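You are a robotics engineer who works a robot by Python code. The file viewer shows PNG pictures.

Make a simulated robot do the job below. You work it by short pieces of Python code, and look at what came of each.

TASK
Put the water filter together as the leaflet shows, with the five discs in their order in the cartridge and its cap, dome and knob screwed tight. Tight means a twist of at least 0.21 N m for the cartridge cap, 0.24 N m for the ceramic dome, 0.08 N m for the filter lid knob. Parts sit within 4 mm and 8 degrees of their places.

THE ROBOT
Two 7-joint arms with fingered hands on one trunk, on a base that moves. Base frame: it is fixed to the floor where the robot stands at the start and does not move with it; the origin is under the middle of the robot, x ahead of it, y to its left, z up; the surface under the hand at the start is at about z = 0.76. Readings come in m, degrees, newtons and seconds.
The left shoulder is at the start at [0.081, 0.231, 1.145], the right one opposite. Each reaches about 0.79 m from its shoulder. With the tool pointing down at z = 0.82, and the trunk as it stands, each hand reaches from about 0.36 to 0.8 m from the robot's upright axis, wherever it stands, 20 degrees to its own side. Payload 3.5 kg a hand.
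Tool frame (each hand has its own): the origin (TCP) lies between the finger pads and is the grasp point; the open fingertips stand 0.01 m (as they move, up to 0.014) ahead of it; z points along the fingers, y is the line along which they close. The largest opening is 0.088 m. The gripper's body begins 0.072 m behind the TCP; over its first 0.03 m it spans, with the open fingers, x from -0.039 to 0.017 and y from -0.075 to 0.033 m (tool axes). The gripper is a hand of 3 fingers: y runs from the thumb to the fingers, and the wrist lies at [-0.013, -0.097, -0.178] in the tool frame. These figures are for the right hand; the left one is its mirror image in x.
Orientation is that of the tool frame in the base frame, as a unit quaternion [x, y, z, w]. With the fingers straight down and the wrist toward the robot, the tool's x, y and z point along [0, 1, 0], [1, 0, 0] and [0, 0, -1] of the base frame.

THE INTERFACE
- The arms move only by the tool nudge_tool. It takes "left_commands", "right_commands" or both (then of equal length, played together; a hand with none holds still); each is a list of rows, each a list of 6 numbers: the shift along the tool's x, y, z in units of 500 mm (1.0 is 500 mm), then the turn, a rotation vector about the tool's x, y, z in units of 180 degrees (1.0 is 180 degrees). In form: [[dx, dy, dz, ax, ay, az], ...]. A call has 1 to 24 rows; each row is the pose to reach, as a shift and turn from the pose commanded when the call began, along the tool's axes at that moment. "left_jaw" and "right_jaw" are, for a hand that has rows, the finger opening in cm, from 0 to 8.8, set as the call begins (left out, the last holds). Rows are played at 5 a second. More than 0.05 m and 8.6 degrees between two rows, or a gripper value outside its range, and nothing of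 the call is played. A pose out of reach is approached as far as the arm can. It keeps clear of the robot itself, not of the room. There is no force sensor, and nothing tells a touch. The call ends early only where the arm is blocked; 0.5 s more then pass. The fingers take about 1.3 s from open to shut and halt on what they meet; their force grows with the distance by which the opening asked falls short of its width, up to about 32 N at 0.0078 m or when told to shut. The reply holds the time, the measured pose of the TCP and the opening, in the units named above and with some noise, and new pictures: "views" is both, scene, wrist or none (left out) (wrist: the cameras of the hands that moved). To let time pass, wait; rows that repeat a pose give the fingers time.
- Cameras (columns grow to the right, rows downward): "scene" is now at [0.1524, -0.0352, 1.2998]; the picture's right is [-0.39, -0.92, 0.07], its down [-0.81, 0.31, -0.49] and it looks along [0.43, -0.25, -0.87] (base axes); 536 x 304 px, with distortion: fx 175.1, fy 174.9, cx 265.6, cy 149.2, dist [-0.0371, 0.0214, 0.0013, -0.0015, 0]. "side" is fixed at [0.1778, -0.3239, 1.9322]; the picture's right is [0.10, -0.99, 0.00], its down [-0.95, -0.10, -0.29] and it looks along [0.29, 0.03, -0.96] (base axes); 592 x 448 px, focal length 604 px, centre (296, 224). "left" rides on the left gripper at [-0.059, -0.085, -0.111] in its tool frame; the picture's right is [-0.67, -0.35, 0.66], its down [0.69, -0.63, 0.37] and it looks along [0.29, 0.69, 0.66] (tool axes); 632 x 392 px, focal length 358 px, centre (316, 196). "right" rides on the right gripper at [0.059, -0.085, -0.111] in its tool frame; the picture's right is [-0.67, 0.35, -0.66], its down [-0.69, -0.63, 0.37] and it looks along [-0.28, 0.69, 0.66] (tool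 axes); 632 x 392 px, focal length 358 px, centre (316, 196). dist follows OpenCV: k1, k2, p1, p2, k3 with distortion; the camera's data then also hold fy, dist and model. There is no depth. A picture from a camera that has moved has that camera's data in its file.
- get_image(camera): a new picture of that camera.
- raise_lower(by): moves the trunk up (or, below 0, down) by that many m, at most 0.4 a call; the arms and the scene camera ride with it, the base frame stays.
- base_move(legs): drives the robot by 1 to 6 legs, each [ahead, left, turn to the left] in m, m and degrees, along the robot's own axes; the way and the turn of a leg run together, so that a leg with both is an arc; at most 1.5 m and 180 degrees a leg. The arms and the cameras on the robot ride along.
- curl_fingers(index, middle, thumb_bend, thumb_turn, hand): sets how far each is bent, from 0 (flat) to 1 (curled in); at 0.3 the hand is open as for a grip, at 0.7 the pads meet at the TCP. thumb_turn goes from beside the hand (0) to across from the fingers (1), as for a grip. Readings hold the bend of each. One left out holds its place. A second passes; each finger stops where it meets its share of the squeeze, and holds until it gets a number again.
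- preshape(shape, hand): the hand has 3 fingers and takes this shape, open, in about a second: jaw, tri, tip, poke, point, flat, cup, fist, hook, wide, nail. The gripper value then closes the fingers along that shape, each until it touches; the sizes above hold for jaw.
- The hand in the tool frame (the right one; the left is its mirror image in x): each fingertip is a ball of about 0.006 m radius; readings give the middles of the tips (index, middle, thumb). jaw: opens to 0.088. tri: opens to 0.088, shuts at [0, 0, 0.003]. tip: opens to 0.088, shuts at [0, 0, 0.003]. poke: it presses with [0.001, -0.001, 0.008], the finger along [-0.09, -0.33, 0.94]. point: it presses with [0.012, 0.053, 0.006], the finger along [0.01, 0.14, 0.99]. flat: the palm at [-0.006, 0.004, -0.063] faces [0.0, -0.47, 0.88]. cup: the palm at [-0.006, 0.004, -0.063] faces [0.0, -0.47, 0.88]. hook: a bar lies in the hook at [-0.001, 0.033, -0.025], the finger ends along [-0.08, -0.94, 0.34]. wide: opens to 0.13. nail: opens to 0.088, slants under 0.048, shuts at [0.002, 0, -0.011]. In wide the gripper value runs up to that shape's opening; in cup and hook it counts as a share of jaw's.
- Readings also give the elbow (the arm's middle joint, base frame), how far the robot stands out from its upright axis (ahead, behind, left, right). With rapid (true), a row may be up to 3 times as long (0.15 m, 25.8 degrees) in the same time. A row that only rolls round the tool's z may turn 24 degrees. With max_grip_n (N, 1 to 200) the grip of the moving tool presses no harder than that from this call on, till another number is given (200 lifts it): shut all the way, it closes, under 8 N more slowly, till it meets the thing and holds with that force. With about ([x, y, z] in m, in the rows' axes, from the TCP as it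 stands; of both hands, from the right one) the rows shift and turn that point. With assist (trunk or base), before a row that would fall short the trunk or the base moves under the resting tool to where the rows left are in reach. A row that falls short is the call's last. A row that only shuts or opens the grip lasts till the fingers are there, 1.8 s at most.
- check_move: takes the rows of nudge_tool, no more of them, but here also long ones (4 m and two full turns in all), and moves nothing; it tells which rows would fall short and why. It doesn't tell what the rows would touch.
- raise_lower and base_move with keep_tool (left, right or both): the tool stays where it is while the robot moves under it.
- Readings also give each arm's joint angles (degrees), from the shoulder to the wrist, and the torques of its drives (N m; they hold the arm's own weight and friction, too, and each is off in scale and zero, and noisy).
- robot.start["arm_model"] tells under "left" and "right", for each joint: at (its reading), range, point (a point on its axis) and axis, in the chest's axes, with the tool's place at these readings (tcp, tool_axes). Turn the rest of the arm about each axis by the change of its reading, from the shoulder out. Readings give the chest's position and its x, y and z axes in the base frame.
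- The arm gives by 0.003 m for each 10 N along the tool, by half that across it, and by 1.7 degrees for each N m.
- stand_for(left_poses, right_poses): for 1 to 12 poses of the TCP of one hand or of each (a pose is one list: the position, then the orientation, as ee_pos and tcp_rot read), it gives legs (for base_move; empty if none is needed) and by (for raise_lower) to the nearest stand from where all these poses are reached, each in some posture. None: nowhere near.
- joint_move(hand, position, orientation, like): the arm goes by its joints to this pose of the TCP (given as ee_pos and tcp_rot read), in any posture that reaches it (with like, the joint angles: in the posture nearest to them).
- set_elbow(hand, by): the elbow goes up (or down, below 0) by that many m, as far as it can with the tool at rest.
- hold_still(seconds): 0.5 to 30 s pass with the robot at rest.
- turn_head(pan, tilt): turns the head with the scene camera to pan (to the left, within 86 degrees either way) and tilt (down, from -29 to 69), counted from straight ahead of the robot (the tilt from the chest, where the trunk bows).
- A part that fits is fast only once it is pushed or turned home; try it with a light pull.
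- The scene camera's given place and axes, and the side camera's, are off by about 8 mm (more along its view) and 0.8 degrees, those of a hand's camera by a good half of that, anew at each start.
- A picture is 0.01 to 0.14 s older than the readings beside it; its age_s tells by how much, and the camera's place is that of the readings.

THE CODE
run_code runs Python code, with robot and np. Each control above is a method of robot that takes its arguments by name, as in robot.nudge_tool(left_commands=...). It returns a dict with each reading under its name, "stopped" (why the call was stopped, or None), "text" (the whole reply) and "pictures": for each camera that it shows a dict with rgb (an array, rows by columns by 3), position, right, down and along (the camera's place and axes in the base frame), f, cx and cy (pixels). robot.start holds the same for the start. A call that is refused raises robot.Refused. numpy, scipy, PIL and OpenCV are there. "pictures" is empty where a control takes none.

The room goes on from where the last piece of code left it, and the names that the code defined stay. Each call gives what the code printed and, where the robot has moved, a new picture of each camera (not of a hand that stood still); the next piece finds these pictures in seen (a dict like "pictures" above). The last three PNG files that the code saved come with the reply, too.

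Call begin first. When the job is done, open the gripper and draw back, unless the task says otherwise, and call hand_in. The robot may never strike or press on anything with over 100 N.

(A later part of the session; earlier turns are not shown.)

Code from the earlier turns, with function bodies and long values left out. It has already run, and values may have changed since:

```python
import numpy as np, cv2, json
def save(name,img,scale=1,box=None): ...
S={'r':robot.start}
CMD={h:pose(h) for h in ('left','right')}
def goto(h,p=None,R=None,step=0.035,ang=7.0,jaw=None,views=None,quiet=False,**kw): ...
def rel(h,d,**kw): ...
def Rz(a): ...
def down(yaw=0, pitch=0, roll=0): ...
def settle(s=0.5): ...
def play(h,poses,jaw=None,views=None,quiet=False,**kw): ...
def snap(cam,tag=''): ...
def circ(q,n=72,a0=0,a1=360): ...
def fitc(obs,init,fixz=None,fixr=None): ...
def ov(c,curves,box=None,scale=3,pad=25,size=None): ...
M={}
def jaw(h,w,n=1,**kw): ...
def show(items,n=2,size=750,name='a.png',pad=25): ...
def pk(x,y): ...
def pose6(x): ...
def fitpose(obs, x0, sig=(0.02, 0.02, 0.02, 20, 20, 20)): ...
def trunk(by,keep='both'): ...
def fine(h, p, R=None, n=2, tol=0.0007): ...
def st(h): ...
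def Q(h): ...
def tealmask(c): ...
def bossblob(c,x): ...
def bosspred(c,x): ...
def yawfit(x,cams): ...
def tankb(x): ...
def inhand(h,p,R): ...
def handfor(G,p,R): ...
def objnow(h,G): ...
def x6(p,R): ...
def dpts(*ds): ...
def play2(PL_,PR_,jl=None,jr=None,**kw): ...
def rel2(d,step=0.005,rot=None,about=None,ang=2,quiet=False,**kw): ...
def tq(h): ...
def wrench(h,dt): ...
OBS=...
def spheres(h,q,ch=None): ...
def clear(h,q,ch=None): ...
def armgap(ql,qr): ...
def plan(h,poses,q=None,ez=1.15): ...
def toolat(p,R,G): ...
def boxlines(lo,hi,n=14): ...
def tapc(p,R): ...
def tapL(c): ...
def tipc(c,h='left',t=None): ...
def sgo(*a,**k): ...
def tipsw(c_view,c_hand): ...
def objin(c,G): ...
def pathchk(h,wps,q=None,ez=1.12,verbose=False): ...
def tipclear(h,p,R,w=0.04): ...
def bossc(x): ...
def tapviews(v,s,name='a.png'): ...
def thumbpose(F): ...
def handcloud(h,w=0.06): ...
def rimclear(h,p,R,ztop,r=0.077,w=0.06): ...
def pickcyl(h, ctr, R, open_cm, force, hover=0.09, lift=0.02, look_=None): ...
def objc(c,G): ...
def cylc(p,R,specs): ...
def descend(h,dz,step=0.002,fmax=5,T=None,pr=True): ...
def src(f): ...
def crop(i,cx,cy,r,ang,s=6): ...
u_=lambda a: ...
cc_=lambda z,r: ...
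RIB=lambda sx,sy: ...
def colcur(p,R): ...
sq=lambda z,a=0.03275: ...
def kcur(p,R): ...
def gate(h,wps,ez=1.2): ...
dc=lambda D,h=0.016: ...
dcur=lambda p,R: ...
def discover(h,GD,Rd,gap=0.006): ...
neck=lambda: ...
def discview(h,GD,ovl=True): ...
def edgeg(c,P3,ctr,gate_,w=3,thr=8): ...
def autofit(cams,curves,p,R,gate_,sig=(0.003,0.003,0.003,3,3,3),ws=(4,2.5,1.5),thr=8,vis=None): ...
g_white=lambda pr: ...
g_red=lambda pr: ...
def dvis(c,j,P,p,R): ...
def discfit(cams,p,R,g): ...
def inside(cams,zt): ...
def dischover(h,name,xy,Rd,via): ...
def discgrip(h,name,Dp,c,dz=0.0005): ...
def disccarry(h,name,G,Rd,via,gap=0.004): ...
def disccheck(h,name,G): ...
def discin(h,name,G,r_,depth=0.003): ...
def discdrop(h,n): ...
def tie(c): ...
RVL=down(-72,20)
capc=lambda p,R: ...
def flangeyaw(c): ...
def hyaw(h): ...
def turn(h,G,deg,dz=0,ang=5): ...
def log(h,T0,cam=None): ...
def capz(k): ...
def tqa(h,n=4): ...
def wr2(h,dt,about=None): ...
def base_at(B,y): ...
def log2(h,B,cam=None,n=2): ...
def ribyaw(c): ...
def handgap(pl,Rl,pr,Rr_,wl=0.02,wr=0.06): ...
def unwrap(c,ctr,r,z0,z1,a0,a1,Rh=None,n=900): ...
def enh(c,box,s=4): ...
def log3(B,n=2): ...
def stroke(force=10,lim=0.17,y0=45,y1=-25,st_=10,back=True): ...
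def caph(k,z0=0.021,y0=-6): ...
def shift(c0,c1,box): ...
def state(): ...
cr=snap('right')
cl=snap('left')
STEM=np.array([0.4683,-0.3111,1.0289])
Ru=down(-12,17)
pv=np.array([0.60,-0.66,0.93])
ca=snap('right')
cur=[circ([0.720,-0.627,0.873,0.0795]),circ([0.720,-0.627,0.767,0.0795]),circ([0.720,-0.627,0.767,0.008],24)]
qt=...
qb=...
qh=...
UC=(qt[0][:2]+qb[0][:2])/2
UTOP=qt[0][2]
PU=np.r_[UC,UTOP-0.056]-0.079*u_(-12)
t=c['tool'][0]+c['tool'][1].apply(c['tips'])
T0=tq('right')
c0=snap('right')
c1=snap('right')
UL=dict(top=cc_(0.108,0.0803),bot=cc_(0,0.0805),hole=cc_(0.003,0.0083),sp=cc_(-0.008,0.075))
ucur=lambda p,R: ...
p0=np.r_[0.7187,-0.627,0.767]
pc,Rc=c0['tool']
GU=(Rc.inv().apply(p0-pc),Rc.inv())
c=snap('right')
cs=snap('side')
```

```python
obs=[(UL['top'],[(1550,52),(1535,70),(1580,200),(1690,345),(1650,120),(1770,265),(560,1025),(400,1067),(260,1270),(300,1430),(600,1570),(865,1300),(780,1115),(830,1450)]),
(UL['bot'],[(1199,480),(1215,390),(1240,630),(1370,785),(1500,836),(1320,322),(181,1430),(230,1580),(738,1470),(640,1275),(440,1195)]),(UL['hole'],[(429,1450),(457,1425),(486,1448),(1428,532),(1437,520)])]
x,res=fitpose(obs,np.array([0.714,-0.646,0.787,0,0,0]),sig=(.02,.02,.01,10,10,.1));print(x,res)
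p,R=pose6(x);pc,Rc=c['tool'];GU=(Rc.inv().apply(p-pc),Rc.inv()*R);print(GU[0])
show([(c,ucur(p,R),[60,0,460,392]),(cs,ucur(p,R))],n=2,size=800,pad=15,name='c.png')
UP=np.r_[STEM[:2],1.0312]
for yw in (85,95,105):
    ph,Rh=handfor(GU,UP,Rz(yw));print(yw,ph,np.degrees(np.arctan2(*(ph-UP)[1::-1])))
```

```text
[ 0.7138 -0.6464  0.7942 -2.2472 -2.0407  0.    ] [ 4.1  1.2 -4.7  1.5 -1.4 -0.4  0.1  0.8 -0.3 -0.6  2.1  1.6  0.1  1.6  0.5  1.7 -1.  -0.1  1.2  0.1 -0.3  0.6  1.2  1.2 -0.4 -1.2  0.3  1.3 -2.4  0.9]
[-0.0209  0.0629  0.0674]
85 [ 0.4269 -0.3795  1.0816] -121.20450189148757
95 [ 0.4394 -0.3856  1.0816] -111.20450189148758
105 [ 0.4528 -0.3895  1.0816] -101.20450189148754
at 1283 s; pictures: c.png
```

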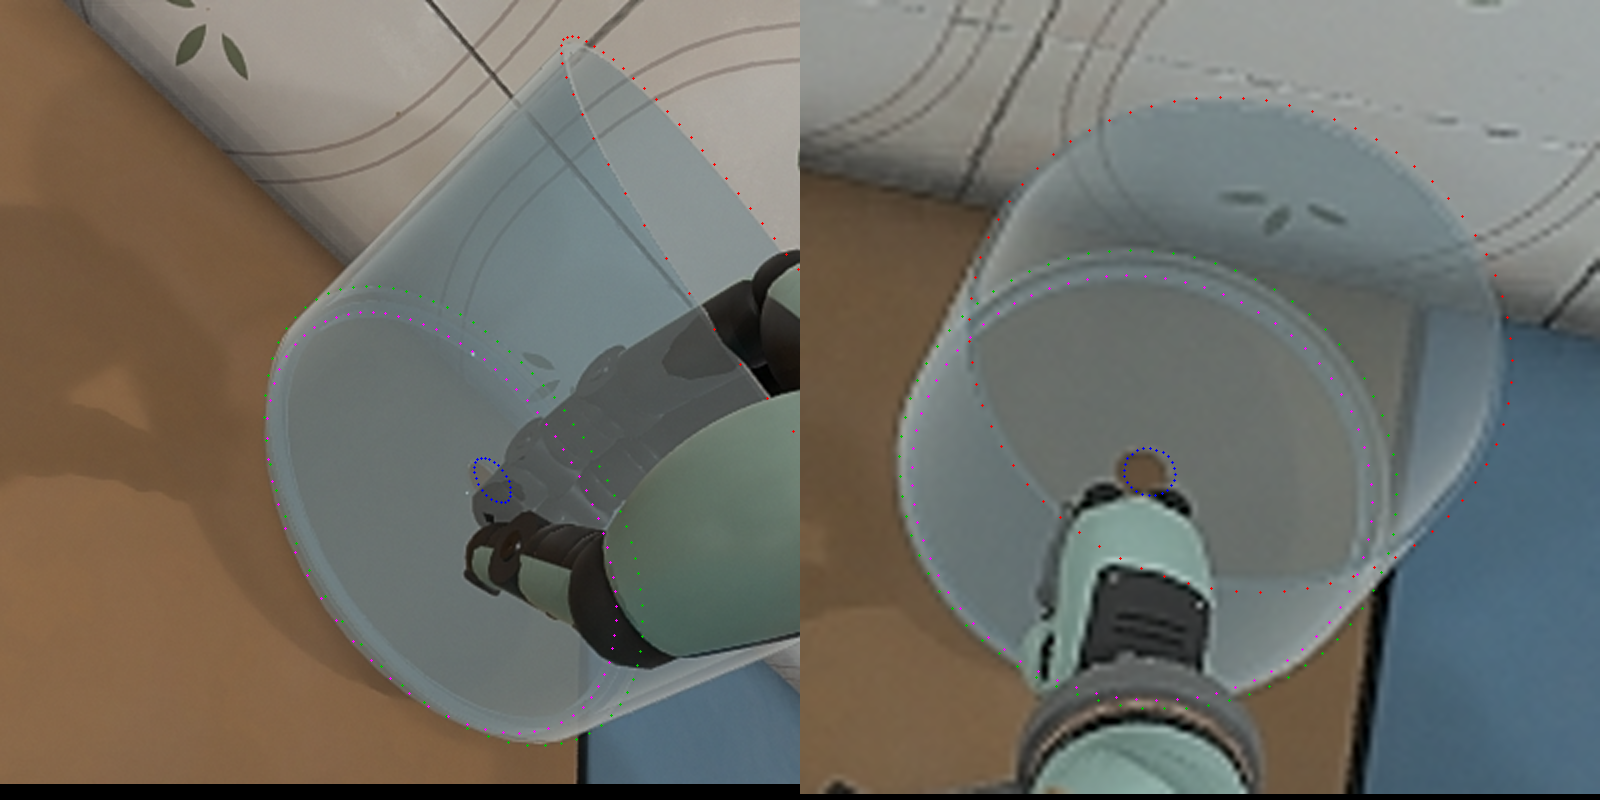

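```python
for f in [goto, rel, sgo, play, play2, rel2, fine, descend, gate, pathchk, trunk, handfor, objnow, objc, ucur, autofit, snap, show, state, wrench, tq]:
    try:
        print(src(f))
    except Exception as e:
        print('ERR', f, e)
print(OBS)
st('right'); st('left')
```

```text
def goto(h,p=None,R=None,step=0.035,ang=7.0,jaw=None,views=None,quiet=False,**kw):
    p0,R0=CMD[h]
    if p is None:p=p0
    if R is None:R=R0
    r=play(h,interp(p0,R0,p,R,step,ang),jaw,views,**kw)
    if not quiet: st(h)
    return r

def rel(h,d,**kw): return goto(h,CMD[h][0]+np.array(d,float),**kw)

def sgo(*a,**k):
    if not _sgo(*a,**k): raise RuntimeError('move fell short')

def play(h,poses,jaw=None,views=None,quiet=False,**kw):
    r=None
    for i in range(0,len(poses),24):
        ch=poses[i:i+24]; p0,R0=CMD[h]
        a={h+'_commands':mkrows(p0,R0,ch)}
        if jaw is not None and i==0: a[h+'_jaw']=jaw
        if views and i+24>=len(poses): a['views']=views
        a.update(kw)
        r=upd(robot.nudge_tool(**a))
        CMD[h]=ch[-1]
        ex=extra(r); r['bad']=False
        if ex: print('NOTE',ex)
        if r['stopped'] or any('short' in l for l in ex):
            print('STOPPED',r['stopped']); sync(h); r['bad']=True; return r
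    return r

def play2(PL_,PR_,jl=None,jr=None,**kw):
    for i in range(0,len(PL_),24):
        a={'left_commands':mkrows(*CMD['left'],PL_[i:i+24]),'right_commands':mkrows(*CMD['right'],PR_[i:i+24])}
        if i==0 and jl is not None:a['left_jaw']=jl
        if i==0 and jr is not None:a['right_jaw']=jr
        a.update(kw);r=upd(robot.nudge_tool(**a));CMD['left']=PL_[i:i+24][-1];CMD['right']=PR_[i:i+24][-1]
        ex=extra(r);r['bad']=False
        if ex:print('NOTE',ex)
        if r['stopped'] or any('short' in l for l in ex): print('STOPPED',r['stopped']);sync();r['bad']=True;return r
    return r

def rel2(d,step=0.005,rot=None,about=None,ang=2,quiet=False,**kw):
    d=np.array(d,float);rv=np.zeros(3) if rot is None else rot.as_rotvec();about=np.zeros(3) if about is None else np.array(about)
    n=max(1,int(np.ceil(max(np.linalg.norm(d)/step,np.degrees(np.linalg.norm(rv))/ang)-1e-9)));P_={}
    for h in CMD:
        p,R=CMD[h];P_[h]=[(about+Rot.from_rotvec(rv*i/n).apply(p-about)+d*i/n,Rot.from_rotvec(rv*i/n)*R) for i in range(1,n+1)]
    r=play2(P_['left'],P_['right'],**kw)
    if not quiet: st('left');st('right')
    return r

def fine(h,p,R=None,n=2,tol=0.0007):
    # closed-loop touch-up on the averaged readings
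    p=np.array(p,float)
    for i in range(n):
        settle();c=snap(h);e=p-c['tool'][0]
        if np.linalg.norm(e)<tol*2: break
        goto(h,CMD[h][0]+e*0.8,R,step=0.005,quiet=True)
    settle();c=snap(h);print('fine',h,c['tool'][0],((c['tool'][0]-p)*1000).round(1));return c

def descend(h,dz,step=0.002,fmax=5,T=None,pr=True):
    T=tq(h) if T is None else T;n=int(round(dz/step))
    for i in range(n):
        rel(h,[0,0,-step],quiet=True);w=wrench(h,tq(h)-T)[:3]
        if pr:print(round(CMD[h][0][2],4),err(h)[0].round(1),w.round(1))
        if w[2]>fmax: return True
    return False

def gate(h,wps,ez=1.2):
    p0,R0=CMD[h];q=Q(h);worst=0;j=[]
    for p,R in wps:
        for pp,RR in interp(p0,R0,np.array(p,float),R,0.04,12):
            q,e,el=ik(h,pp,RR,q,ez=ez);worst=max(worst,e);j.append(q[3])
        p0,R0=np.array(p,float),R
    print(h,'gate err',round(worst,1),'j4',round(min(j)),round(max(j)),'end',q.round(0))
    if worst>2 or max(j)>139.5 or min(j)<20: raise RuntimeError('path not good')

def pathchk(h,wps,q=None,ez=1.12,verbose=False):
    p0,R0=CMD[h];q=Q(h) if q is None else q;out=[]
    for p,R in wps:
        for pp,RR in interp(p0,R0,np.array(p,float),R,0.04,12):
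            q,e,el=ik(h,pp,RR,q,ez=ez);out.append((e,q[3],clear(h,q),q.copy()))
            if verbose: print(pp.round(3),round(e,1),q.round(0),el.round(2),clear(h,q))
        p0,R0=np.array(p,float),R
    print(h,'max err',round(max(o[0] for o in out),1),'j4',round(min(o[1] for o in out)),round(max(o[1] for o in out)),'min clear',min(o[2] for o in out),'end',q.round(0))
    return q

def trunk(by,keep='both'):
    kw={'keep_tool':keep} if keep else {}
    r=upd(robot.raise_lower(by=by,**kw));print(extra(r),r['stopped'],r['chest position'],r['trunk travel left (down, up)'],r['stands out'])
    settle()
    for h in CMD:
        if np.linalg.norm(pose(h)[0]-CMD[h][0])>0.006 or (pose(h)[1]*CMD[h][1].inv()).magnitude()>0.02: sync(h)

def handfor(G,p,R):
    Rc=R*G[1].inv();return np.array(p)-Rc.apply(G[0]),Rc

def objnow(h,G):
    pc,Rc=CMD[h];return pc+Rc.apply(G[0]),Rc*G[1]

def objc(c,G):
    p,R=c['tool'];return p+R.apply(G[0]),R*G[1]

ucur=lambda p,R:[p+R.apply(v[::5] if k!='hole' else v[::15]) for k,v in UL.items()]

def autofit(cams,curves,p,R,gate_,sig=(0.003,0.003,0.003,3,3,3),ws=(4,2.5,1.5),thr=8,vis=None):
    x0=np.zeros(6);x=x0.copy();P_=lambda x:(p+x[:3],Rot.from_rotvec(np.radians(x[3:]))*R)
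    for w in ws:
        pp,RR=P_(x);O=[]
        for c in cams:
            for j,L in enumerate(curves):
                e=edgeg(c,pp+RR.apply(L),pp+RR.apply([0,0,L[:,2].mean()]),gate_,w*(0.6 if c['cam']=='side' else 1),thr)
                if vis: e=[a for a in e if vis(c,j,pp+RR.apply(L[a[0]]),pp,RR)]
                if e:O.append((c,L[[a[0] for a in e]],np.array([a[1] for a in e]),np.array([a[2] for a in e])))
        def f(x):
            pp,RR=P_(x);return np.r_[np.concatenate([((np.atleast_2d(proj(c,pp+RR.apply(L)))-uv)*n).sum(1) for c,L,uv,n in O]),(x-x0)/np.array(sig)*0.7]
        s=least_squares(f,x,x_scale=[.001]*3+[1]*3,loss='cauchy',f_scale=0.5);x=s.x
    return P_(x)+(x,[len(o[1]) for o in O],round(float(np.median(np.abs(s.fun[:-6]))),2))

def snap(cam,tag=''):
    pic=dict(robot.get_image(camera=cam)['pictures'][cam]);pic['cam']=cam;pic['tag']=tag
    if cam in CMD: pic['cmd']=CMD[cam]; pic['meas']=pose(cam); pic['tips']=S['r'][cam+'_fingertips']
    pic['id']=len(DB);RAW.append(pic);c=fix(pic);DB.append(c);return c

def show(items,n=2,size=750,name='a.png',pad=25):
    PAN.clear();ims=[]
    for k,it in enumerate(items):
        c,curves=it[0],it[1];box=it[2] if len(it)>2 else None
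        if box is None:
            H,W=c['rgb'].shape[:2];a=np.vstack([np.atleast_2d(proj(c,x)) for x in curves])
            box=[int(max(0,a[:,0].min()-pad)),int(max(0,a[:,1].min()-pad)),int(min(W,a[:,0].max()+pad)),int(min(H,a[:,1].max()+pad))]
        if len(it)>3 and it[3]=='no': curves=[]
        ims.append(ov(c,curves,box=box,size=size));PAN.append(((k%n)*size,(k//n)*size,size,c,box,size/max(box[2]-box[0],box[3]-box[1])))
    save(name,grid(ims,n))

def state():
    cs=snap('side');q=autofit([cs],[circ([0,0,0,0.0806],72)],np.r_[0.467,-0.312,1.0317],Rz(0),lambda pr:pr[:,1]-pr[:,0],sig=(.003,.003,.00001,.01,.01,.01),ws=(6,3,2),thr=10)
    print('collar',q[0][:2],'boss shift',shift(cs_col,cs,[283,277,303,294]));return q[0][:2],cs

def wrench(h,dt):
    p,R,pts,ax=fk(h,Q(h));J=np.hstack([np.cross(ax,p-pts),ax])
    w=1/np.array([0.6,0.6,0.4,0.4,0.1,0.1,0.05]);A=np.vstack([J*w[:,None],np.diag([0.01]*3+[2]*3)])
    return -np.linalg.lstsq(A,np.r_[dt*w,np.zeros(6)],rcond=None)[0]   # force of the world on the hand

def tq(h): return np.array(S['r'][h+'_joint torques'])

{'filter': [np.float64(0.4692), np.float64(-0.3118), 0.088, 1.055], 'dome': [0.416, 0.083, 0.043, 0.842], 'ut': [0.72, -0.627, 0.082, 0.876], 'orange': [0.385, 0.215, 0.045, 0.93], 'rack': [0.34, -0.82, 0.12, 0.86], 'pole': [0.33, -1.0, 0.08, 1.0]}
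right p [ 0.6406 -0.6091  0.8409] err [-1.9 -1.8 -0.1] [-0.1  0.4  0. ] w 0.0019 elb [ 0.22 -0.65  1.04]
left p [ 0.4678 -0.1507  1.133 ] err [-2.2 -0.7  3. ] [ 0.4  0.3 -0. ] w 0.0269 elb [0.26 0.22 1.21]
at 1283 s; pictures: none, as the robot has not moved
```

```python
cs=snap('side');cr=snap('right');cl=snap('left');csc=snap('scene')
from PIL import Image
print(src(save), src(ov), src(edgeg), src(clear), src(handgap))
print(UL.keys(), {k:(v[0]) for k,v in UL.items()})
pp,RR=objc(cr,GU)
print(pp,RR.as_rotvec(degrees=True))
show([(cs,ucur(pp,RR),[0,0,592,448]),(cr,ucur(pp,RR),[0,0,632,392]),(cl,[],[0,0,632,392]),(csc,[],[0,0,536,304])],name='b.png')
```

```text
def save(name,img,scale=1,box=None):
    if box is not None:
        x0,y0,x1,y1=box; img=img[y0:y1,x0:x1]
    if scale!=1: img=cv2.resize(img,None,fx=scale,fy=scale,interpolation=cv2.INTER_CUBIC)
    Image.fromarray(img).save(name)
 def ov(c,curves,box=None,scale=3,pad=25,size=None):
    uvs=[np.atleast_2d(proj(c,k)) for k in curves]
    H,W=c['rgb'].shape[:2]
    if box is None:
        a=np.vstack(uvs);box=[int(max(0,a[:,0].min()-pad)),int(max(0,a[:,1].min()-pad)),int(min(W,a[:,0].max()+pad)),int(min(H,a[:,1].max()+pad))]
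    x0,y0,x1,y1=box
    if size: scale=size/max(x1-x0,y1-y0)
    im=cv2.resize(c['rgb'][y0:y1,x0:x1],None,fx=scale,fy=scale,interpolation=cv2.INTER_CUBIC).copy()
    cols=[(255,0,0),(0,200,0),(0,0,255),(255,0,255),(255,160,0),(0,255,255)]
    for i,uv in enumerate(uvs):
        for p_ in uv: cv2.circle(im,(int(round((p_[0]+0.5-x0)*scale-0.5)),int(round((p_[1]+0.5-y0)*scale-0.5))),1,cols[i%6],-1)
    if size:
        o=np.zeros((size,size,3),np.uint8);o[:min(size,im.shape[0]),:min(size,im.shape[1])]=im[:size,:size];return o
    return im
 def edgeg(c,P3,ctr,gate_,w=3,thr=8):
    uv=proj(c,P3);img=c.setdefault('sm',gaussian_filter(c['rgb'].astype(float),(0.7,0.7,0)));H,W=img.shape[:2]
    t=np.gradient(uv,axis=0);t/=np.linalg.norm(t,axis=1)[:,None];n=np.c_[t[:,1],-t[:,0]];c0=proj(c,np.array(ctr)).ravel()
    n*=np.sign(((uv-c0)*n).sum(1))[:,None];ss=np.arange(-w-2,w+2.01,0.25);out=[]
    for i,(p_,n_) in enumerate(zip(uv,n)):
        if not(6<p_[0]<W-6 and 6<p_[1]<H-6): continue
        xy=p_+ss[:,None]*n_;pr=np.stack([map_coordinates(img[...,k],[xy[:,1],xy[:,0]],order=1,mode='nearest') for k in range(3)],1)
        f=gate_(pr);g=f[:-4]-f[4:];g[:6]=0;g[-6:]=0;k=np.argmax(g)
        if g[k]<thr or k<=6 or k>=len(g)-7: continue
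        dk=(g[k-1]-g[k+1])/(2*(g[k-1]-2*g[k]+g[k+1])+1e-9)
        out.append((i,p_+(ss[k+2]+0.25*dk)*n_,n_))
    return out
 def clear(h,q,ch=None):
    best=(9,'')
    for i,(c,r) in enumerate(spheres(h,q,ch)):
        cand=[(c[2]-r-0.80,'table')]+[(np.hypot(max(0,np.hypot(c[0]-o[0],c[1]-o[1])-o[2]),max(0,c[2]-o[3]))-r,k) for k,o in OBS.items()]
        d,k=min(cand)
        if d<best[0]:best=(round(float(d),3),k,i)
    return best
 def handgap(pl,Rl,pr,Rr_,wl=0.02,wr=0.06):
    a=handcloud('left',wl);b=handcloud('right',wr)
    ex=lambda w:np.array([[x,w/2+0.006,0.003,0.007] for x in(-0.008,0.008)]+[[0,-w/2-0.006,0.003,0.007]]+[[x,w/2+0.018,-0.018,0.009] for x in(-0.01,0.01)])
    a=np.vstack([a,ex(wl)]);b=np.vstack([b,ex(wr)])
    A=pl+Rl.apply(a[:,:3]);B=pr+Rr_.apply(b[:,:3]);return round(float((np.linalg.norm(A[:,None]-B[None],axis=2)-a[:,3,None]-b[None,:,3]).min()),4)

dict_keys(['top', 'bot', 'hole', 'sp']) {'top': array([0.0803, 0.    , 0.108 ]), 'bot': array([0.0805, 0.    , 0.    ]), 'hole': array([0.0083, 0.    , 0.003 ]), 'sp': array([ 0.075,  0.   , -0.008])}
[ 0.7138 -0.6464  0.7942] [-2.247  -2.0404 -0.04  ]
at 1283 s; pictures: b.png
```

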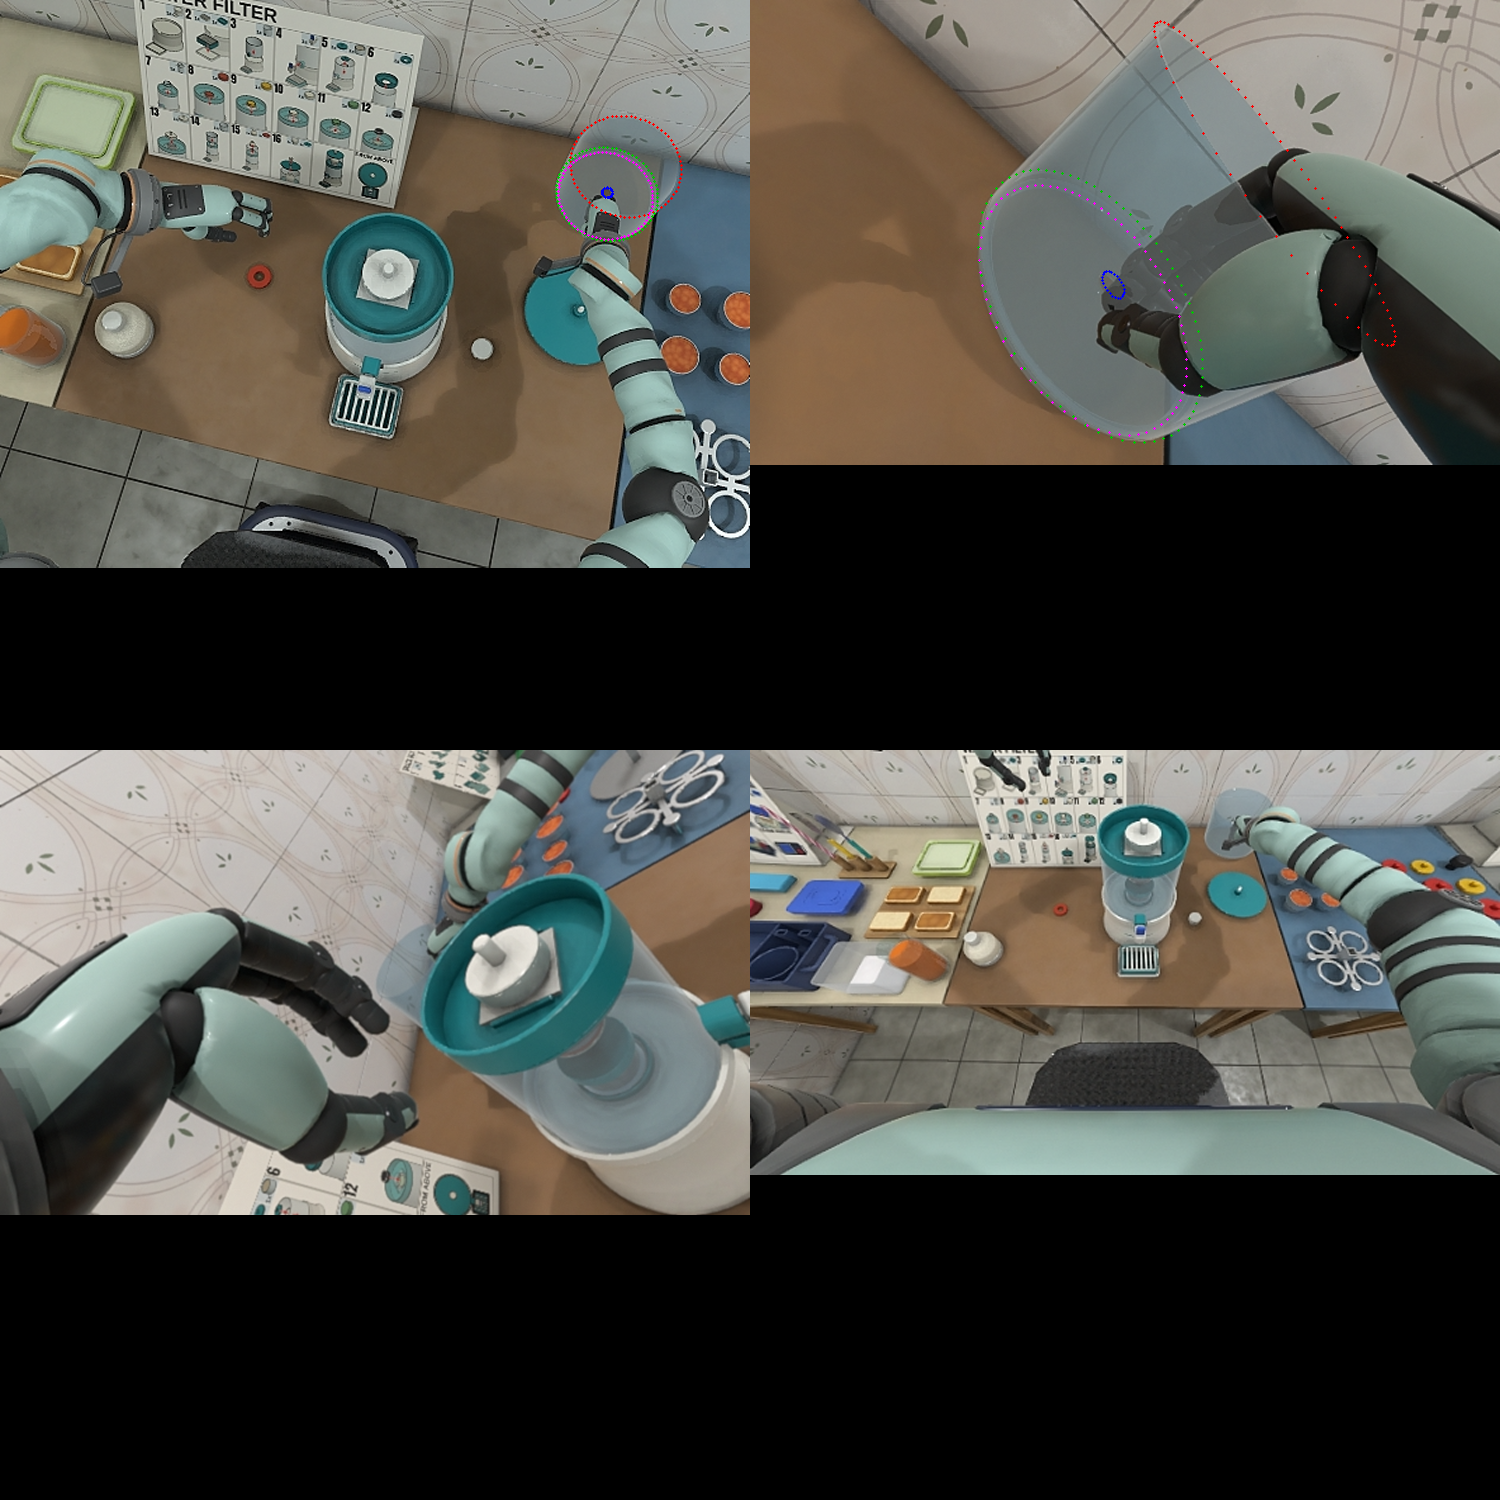

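```python
OBS.pop('ut',None)
gate('left',[((0.47,-0.11,1.13),RVL)])
sgo('left',(0.47,-0.11,1.13),RVL)
pr,Rr=CMD['right']
w1=(pr+[-0.03,0.0,0.05],Rr); w2=(np.array([0.56,-0.60,0.98]),Rr)
pathchk('right',[w1,w2],verbose=True)
gate('right',[w1,w2])
sgo('right',*w1,step=0.012); sgo('right',*w2,step=0.015)
settle()
cs=snap('side');cr=snap('right')
pp,RR=objc(cr,GU);print(pp,RR.as_rotvec(degrees=True))
show([(cs,ucur(pp,RR)),(cr,ucur(pp,RR),[0,0,632,392])],name='b.png')
```

```text
left gate err 0.0 j4 107 107 end [ 83.  84. -53. 107. 141. -56. -11.]
left p [ 0.4679 -0.1106  1.135 ] err [-2.1 -0.6  5. ] [ 0.2  0.  -0.1] w 0.0269 elb [0.24 0.24 1.2 ]
[ 0.627 -0.607  0.866] 0.0 [ 76.  55. -79.  68.  48. -39.  78.] [ 0.22 -0.66  1.1 ] (0.104, 'filter', 14)
[ 0.612 -0.607  0.891] 0.0 [ 78.  60. -80.  76.  49. -43.  81.] [ 0.21 -0.68  1.12] (0.101, 'filter', 14)
[ 0.595 -0.605  0.921] 0.0 [ 76.  65. -73.  83.  52. -50.  80.] [ 0.19 -0.69  1.12] (0.096, 'filter', 14)
[ 0.577 -0.602  0.95 ] 0.0 [ 72.  68. -65.  90.  56. -57.  79.] [ 0.17 -0.7   1.13] (0.093, 'filter', 14)
[ 0.56 -0.6   0.98] 0.0 [ 69.  70. -57.  96.  60. -64.  77.] [ 0.16 -0.71  1.13] (0.092, 'filter', 14)
right max err 0.0 j4 68 96 min clear (0.092, 'filter', 14) end [ 69.  70. -57.  96.  60. -64.  77.]
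right gate err 0.0 j4 68 96 end [ 96.  75. -96.  96.  58. -49.  91.]
right p [ 0.6125 -0.6096  0.8906] err [ 0.  -2.3 -0.4] [-0.3  0.1  0.1] w 0.0008 elb [ 0.19 -0.68  1.06]
right p [ 0.5588 -0.6017  0.979 ] err [-1.2 -1.7 -1. ] [-0.3  0.1  0.1] w 0.0017 elb [ 0.16 -0.72  1.11]
[ 0.6318 -0.6385  0.933 ] [-2.3256 -2.35   -0.0625]
at 1289 s; pictures: scene, right, left, side, b.png
```

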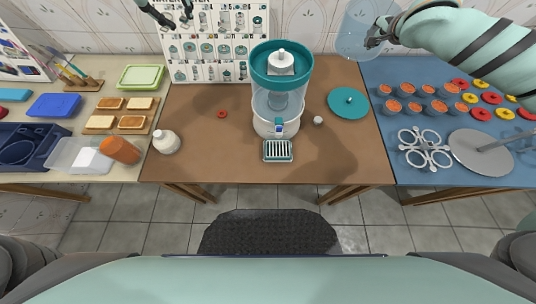

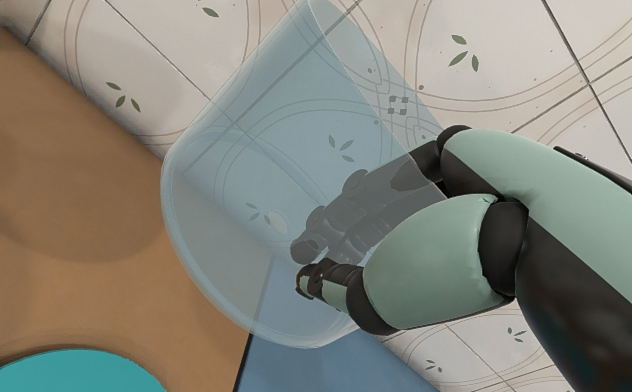

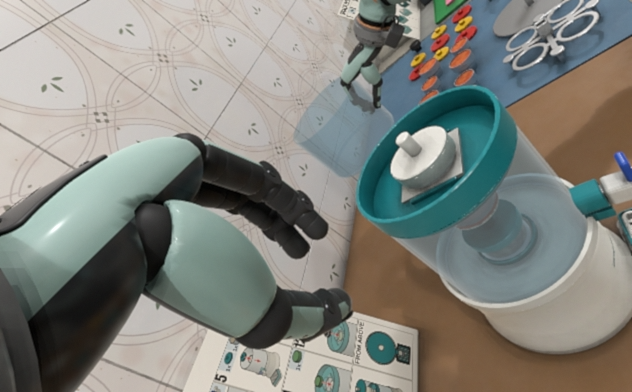

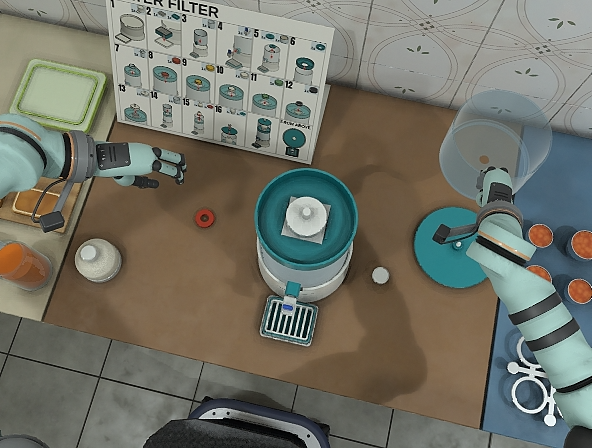

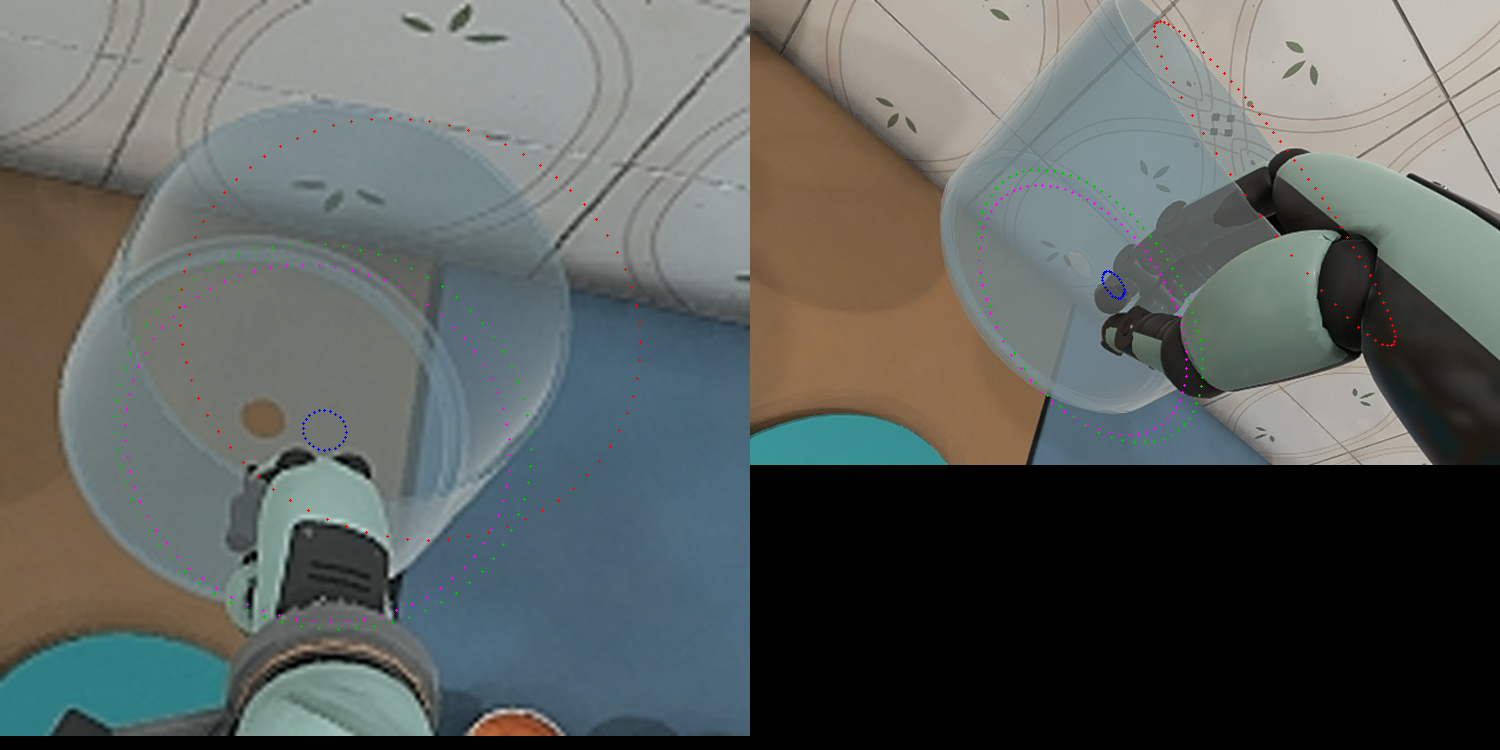

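```python
print(cr['tips'], S['r']['right_opening'] if 'right_opening' in S['r'] else [k for k in S['r'].keys()])
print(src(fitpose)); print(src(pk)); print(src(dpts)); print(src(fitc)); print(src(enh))
robot.hold_still(seconds=2); settle()
cs=snap('side');cr=snap('right');cl=snap('left')
pc=cr['tool'][0]
pp0,RR0=objc(cr,GU)
dR=Rz(15);pp=pc+dR.apply(pp0-pc);RR=dR*RR0*dR.inv()
show([(cs,ucur(pp,RR)),(cr,ucur(pp,RR),[100,0,500,392]),(cl,ucur(pp,RR))],name='b.png')
```

```text
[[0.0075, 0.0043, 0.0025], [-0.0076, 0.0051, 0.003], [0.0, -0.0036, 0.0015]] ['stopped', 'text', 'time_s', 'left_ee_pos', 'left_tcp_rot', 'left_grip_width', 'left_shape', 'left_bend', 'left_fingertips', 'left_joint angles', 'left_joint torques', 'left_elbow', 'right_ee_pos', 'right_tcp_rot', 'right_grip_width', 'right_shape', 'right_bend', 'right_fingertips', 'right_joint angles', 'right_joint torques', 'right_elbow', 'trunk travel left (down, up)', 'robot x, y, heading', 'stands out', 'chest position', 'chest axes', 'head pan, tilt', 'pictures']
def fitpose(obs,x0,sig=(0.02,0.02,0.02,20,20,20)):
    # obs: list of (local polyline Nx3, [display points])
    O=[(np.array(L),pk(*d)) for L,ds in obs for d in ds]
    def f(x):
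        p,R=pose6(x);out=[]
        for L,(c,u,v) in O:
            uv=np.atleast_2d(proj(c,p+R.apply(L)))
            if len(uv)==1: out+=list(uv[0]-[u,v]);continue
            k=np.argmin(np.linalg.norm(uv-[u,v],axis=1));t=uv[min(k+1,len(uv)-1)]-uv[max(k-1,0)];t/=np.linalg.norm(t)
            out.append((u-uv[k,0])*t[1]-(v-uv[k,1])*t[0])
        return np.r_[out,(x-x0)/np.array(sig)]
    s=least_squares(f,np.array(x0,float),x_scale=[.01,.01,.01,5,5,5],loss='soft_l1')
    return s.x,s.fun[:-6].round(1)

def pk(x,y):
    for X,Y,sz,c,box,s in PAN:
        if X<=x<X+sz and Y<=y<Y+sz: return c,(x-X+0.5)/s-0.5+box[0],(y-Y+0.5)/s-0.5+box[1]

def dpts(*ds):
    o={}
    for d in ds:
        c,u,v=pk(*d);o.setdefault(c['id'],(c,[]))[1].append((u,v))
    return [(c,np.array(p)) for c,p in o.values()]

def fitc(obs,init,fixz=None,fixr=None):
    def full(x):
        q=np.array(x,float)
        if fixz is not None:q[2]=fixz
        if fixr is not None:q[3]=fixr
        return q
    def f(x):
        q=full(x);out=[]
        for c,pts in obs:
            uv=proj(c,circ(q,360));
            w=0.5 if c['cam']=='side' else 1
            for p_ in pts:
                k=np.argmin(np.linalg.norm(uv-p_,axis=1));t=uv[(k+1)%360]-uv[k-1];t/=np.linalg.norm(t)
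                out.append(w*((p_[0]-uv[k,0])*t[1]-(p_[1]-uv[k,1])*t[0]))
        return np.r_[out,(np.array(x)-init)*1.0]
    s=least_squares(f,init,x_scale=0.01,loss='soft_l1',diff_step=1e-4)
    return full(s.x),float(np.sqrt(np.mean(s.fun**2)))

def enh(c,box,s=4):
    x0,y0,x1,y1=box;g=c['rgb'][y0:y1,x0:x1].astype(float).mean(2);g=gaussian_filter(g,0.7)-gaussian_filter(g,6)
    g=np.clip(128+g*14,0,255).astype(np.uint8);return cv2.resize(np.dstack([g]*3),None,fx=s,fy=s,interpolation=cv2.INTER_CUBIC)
at 1291 s; pictures: scene, side, b.png
```

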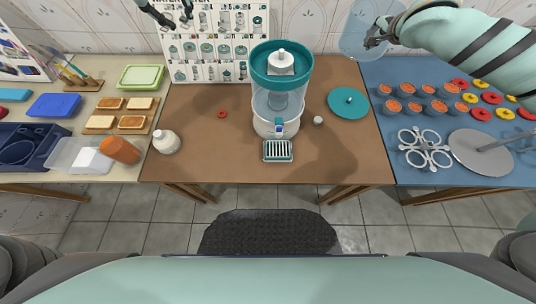

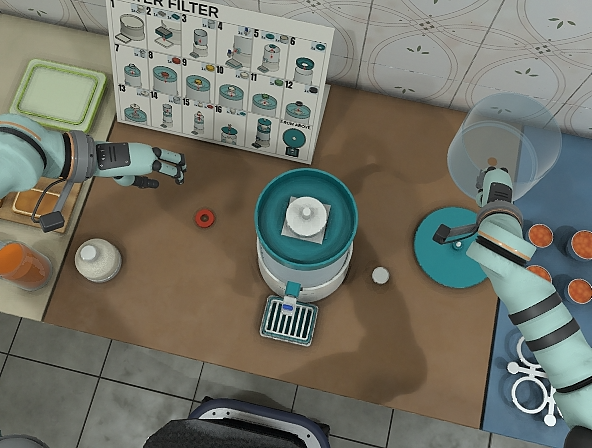

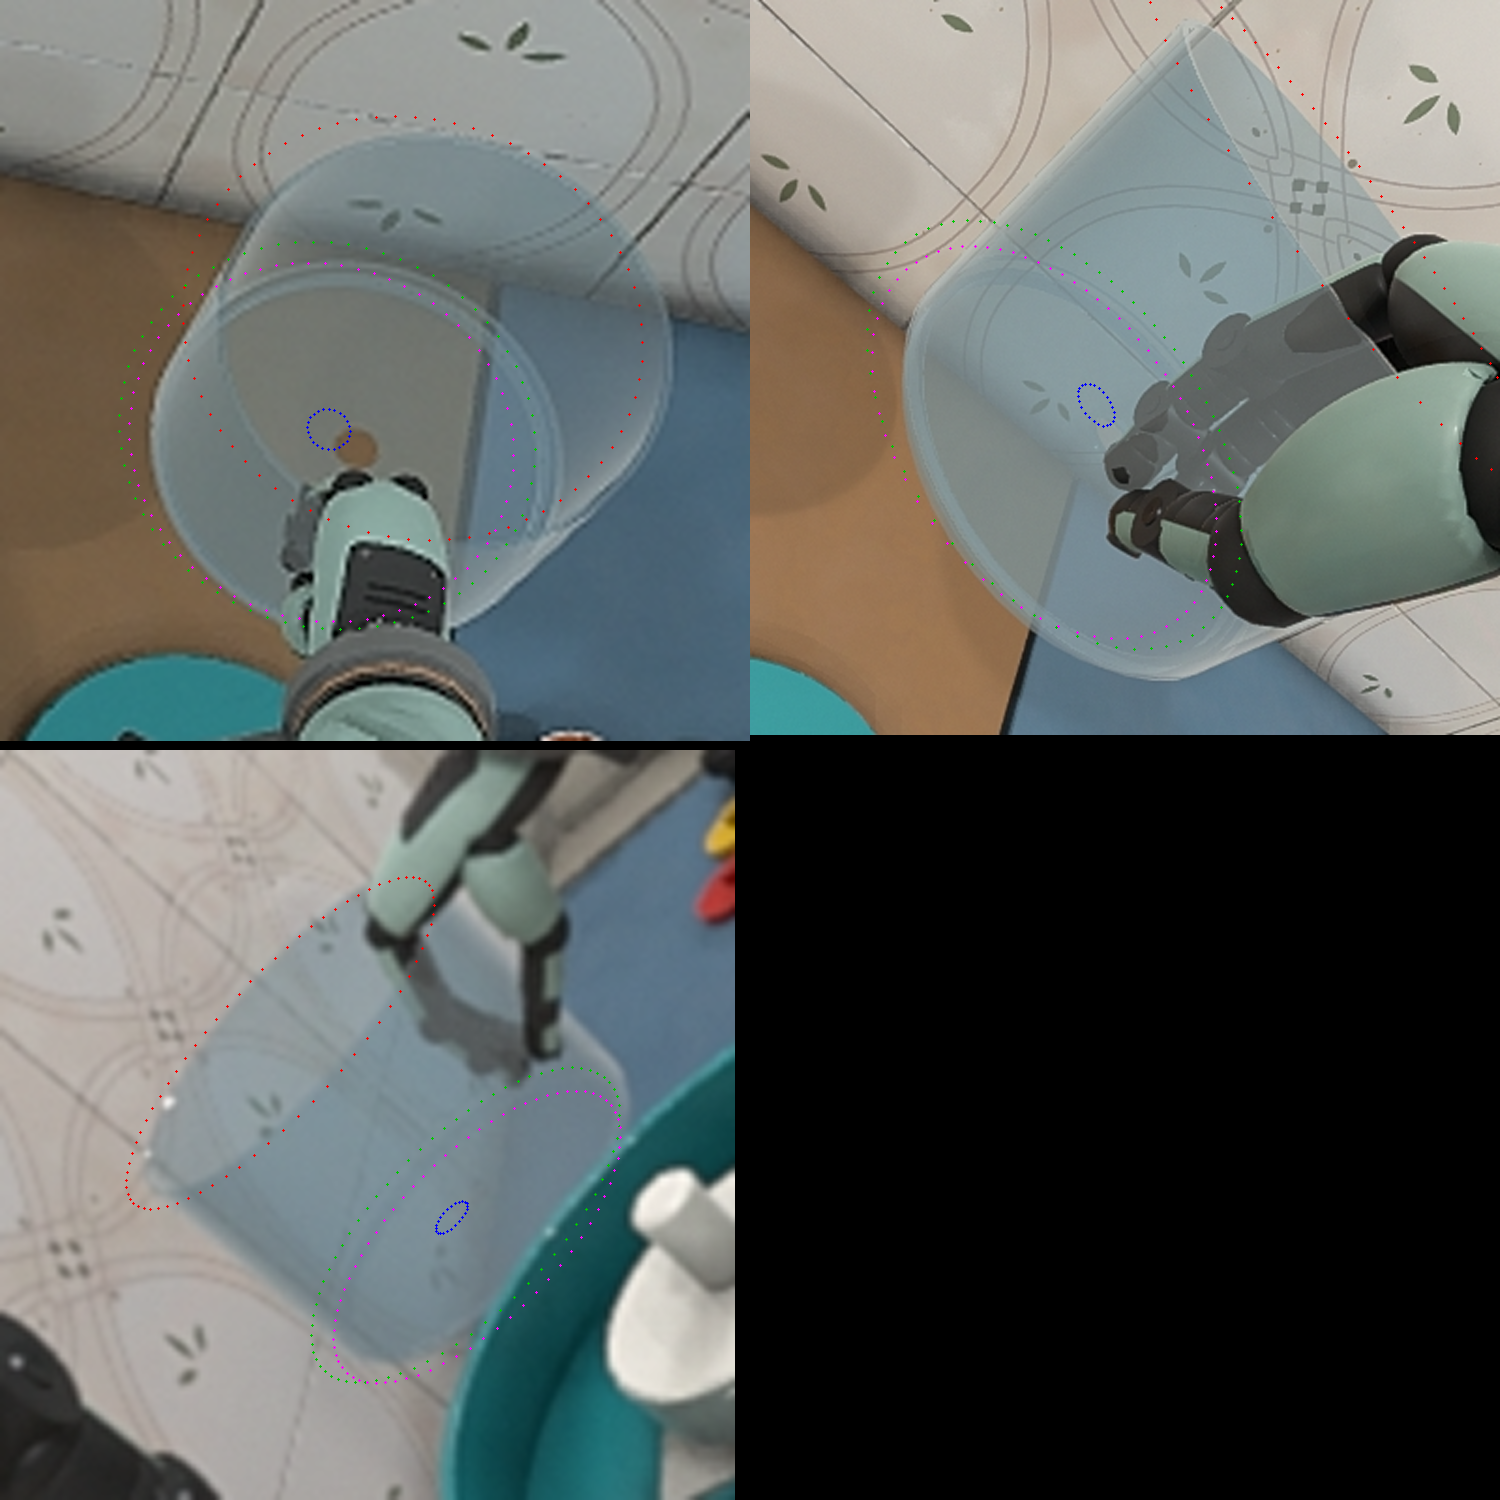

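```python
ims=[]
for i in range(6):
    c=snap('right');ims.append(c['rgb'][:,100:500].copy());print(S['r']['time_s'],c['tips'],S['r']['right_bend'])
    robot.hold_still(seconds=0.5)
save('b.png',np.vstack([np.hstack(ims[:3]),np.hstack(ims[3:])]))
```

```text
1291.4 [[0.0088, 0.006, 0.0018], [-0.0085, 0.0037, 0.0018], [0.0009, -0.0034, 0.0011]] [0.7, 0.71, 0.7, 1.0]
1291.4 [[0.0088, 0.006, 0.0018], [-0.0085, 0.0037, 0.0018], [0.0009, -0.0034, 0.0011]] [0.7, 0.71, 0.7, 1.0]
1291.4 [[0.0088, 0.006, 0.0018], [-0.0085, 0.0037, 0.0018], [0.0009, -0.0034, 0.0011]] [0.7, 0.71, 0.7, 1.0]
1291.4 [[0.0088, 0.006, 0.0018], [-0.0085, 0.0037, 0.0018], [0.0009, -0.0034, 0.0011]] [0.7, 0.71, 0.7, 1.0]
1291.4 [[0.0088, 0.006, 0.0018], [-0.0085, 0.0037, 0.0018], [0.0009, -0.0034, 0.0011]] [0.7, 0.71, 0.7, 1.0]
1291.4 [[0.0088, 0.006, 0.0018], [-0.0085, 0.0037, 0.0018], [0.0009, -0.0034, 0.0011]] [0.7, 0.71, 0.7, 1.0]
at 1294 s; pictures: scene, side, b.png
```

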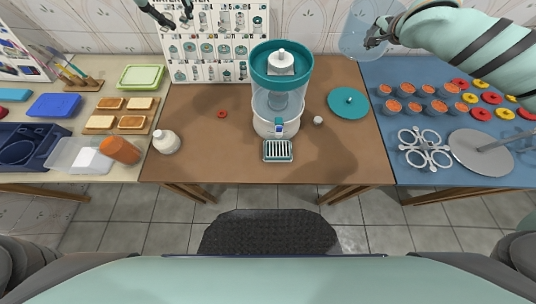

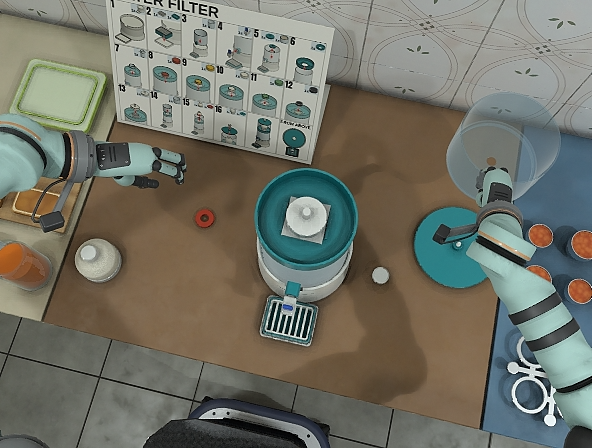

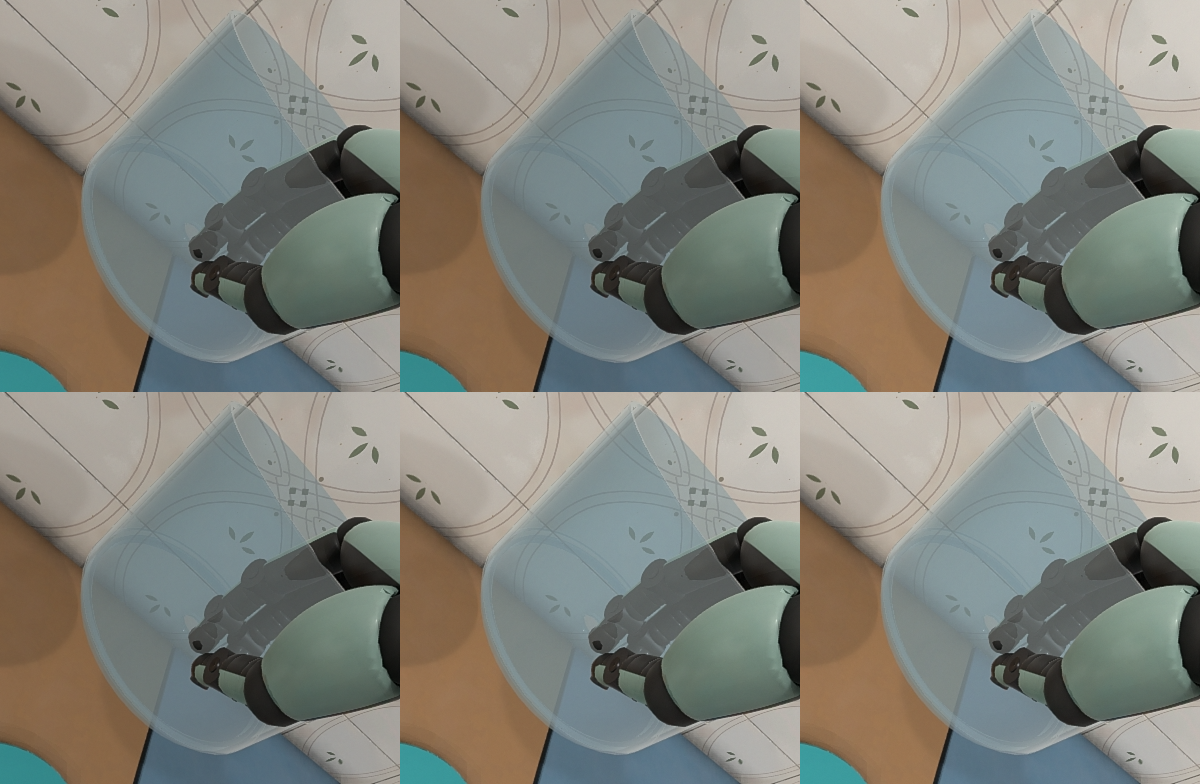

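```python
def tipsr(h='right'):
    settle();t=np.array(S['r'][h+'_fingertips']);print(t.tolist(),'swing',round(np.degrees(np.arctan2(t[0,1]-t[1,1],t[0,0]-t[1,0])),1))
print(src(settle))
trunk(0.10)
tipsr()
pr,Rr=CMD['right'];st('right');st('left')
w=(np.array([0.53,-0.58,1.13]),Rr)
pathchk('right',[w]);gate('right',[w])
sgo('right',*w,step=0.008)
tipsr()
cs=snap('side');cr=snap('right');cl=snap('left')
pp,RR=objc(cr,GU)
show([(cs,ucur(pp,RR)),(cr,ucur(pp,RR),[100,0,500,392]),(cl,ucur(pp,RR))],name='b.png')
```

```text
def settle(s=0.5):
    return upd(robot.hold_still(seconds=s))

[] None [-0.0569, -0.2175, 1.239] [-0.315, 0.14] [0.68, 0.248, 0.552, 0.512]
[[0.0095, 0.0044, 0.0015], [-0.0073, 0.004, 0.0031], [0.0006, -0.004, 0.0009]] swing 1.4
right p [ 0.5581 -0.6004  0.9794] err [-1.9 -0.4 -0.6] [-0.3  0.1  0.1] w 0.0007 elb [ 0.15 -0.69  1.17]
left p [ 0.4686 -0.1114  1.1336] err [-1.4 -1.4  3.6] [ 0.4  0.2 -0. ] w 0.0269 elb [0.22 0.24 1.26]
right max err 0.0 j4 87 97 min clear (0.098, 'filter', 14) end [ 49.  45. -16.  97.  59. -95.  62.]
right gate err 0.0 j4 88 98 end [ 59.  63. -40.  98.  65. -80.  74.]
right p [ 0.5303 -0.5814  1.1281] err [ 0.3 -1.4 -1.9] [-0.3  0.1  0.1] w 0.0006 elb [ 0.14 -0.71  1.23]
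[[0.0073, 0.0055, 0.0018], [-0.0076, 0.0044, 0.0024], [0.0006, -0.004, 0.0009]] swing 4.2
at 1304 s; pictures: scene, right, side, b.png
```

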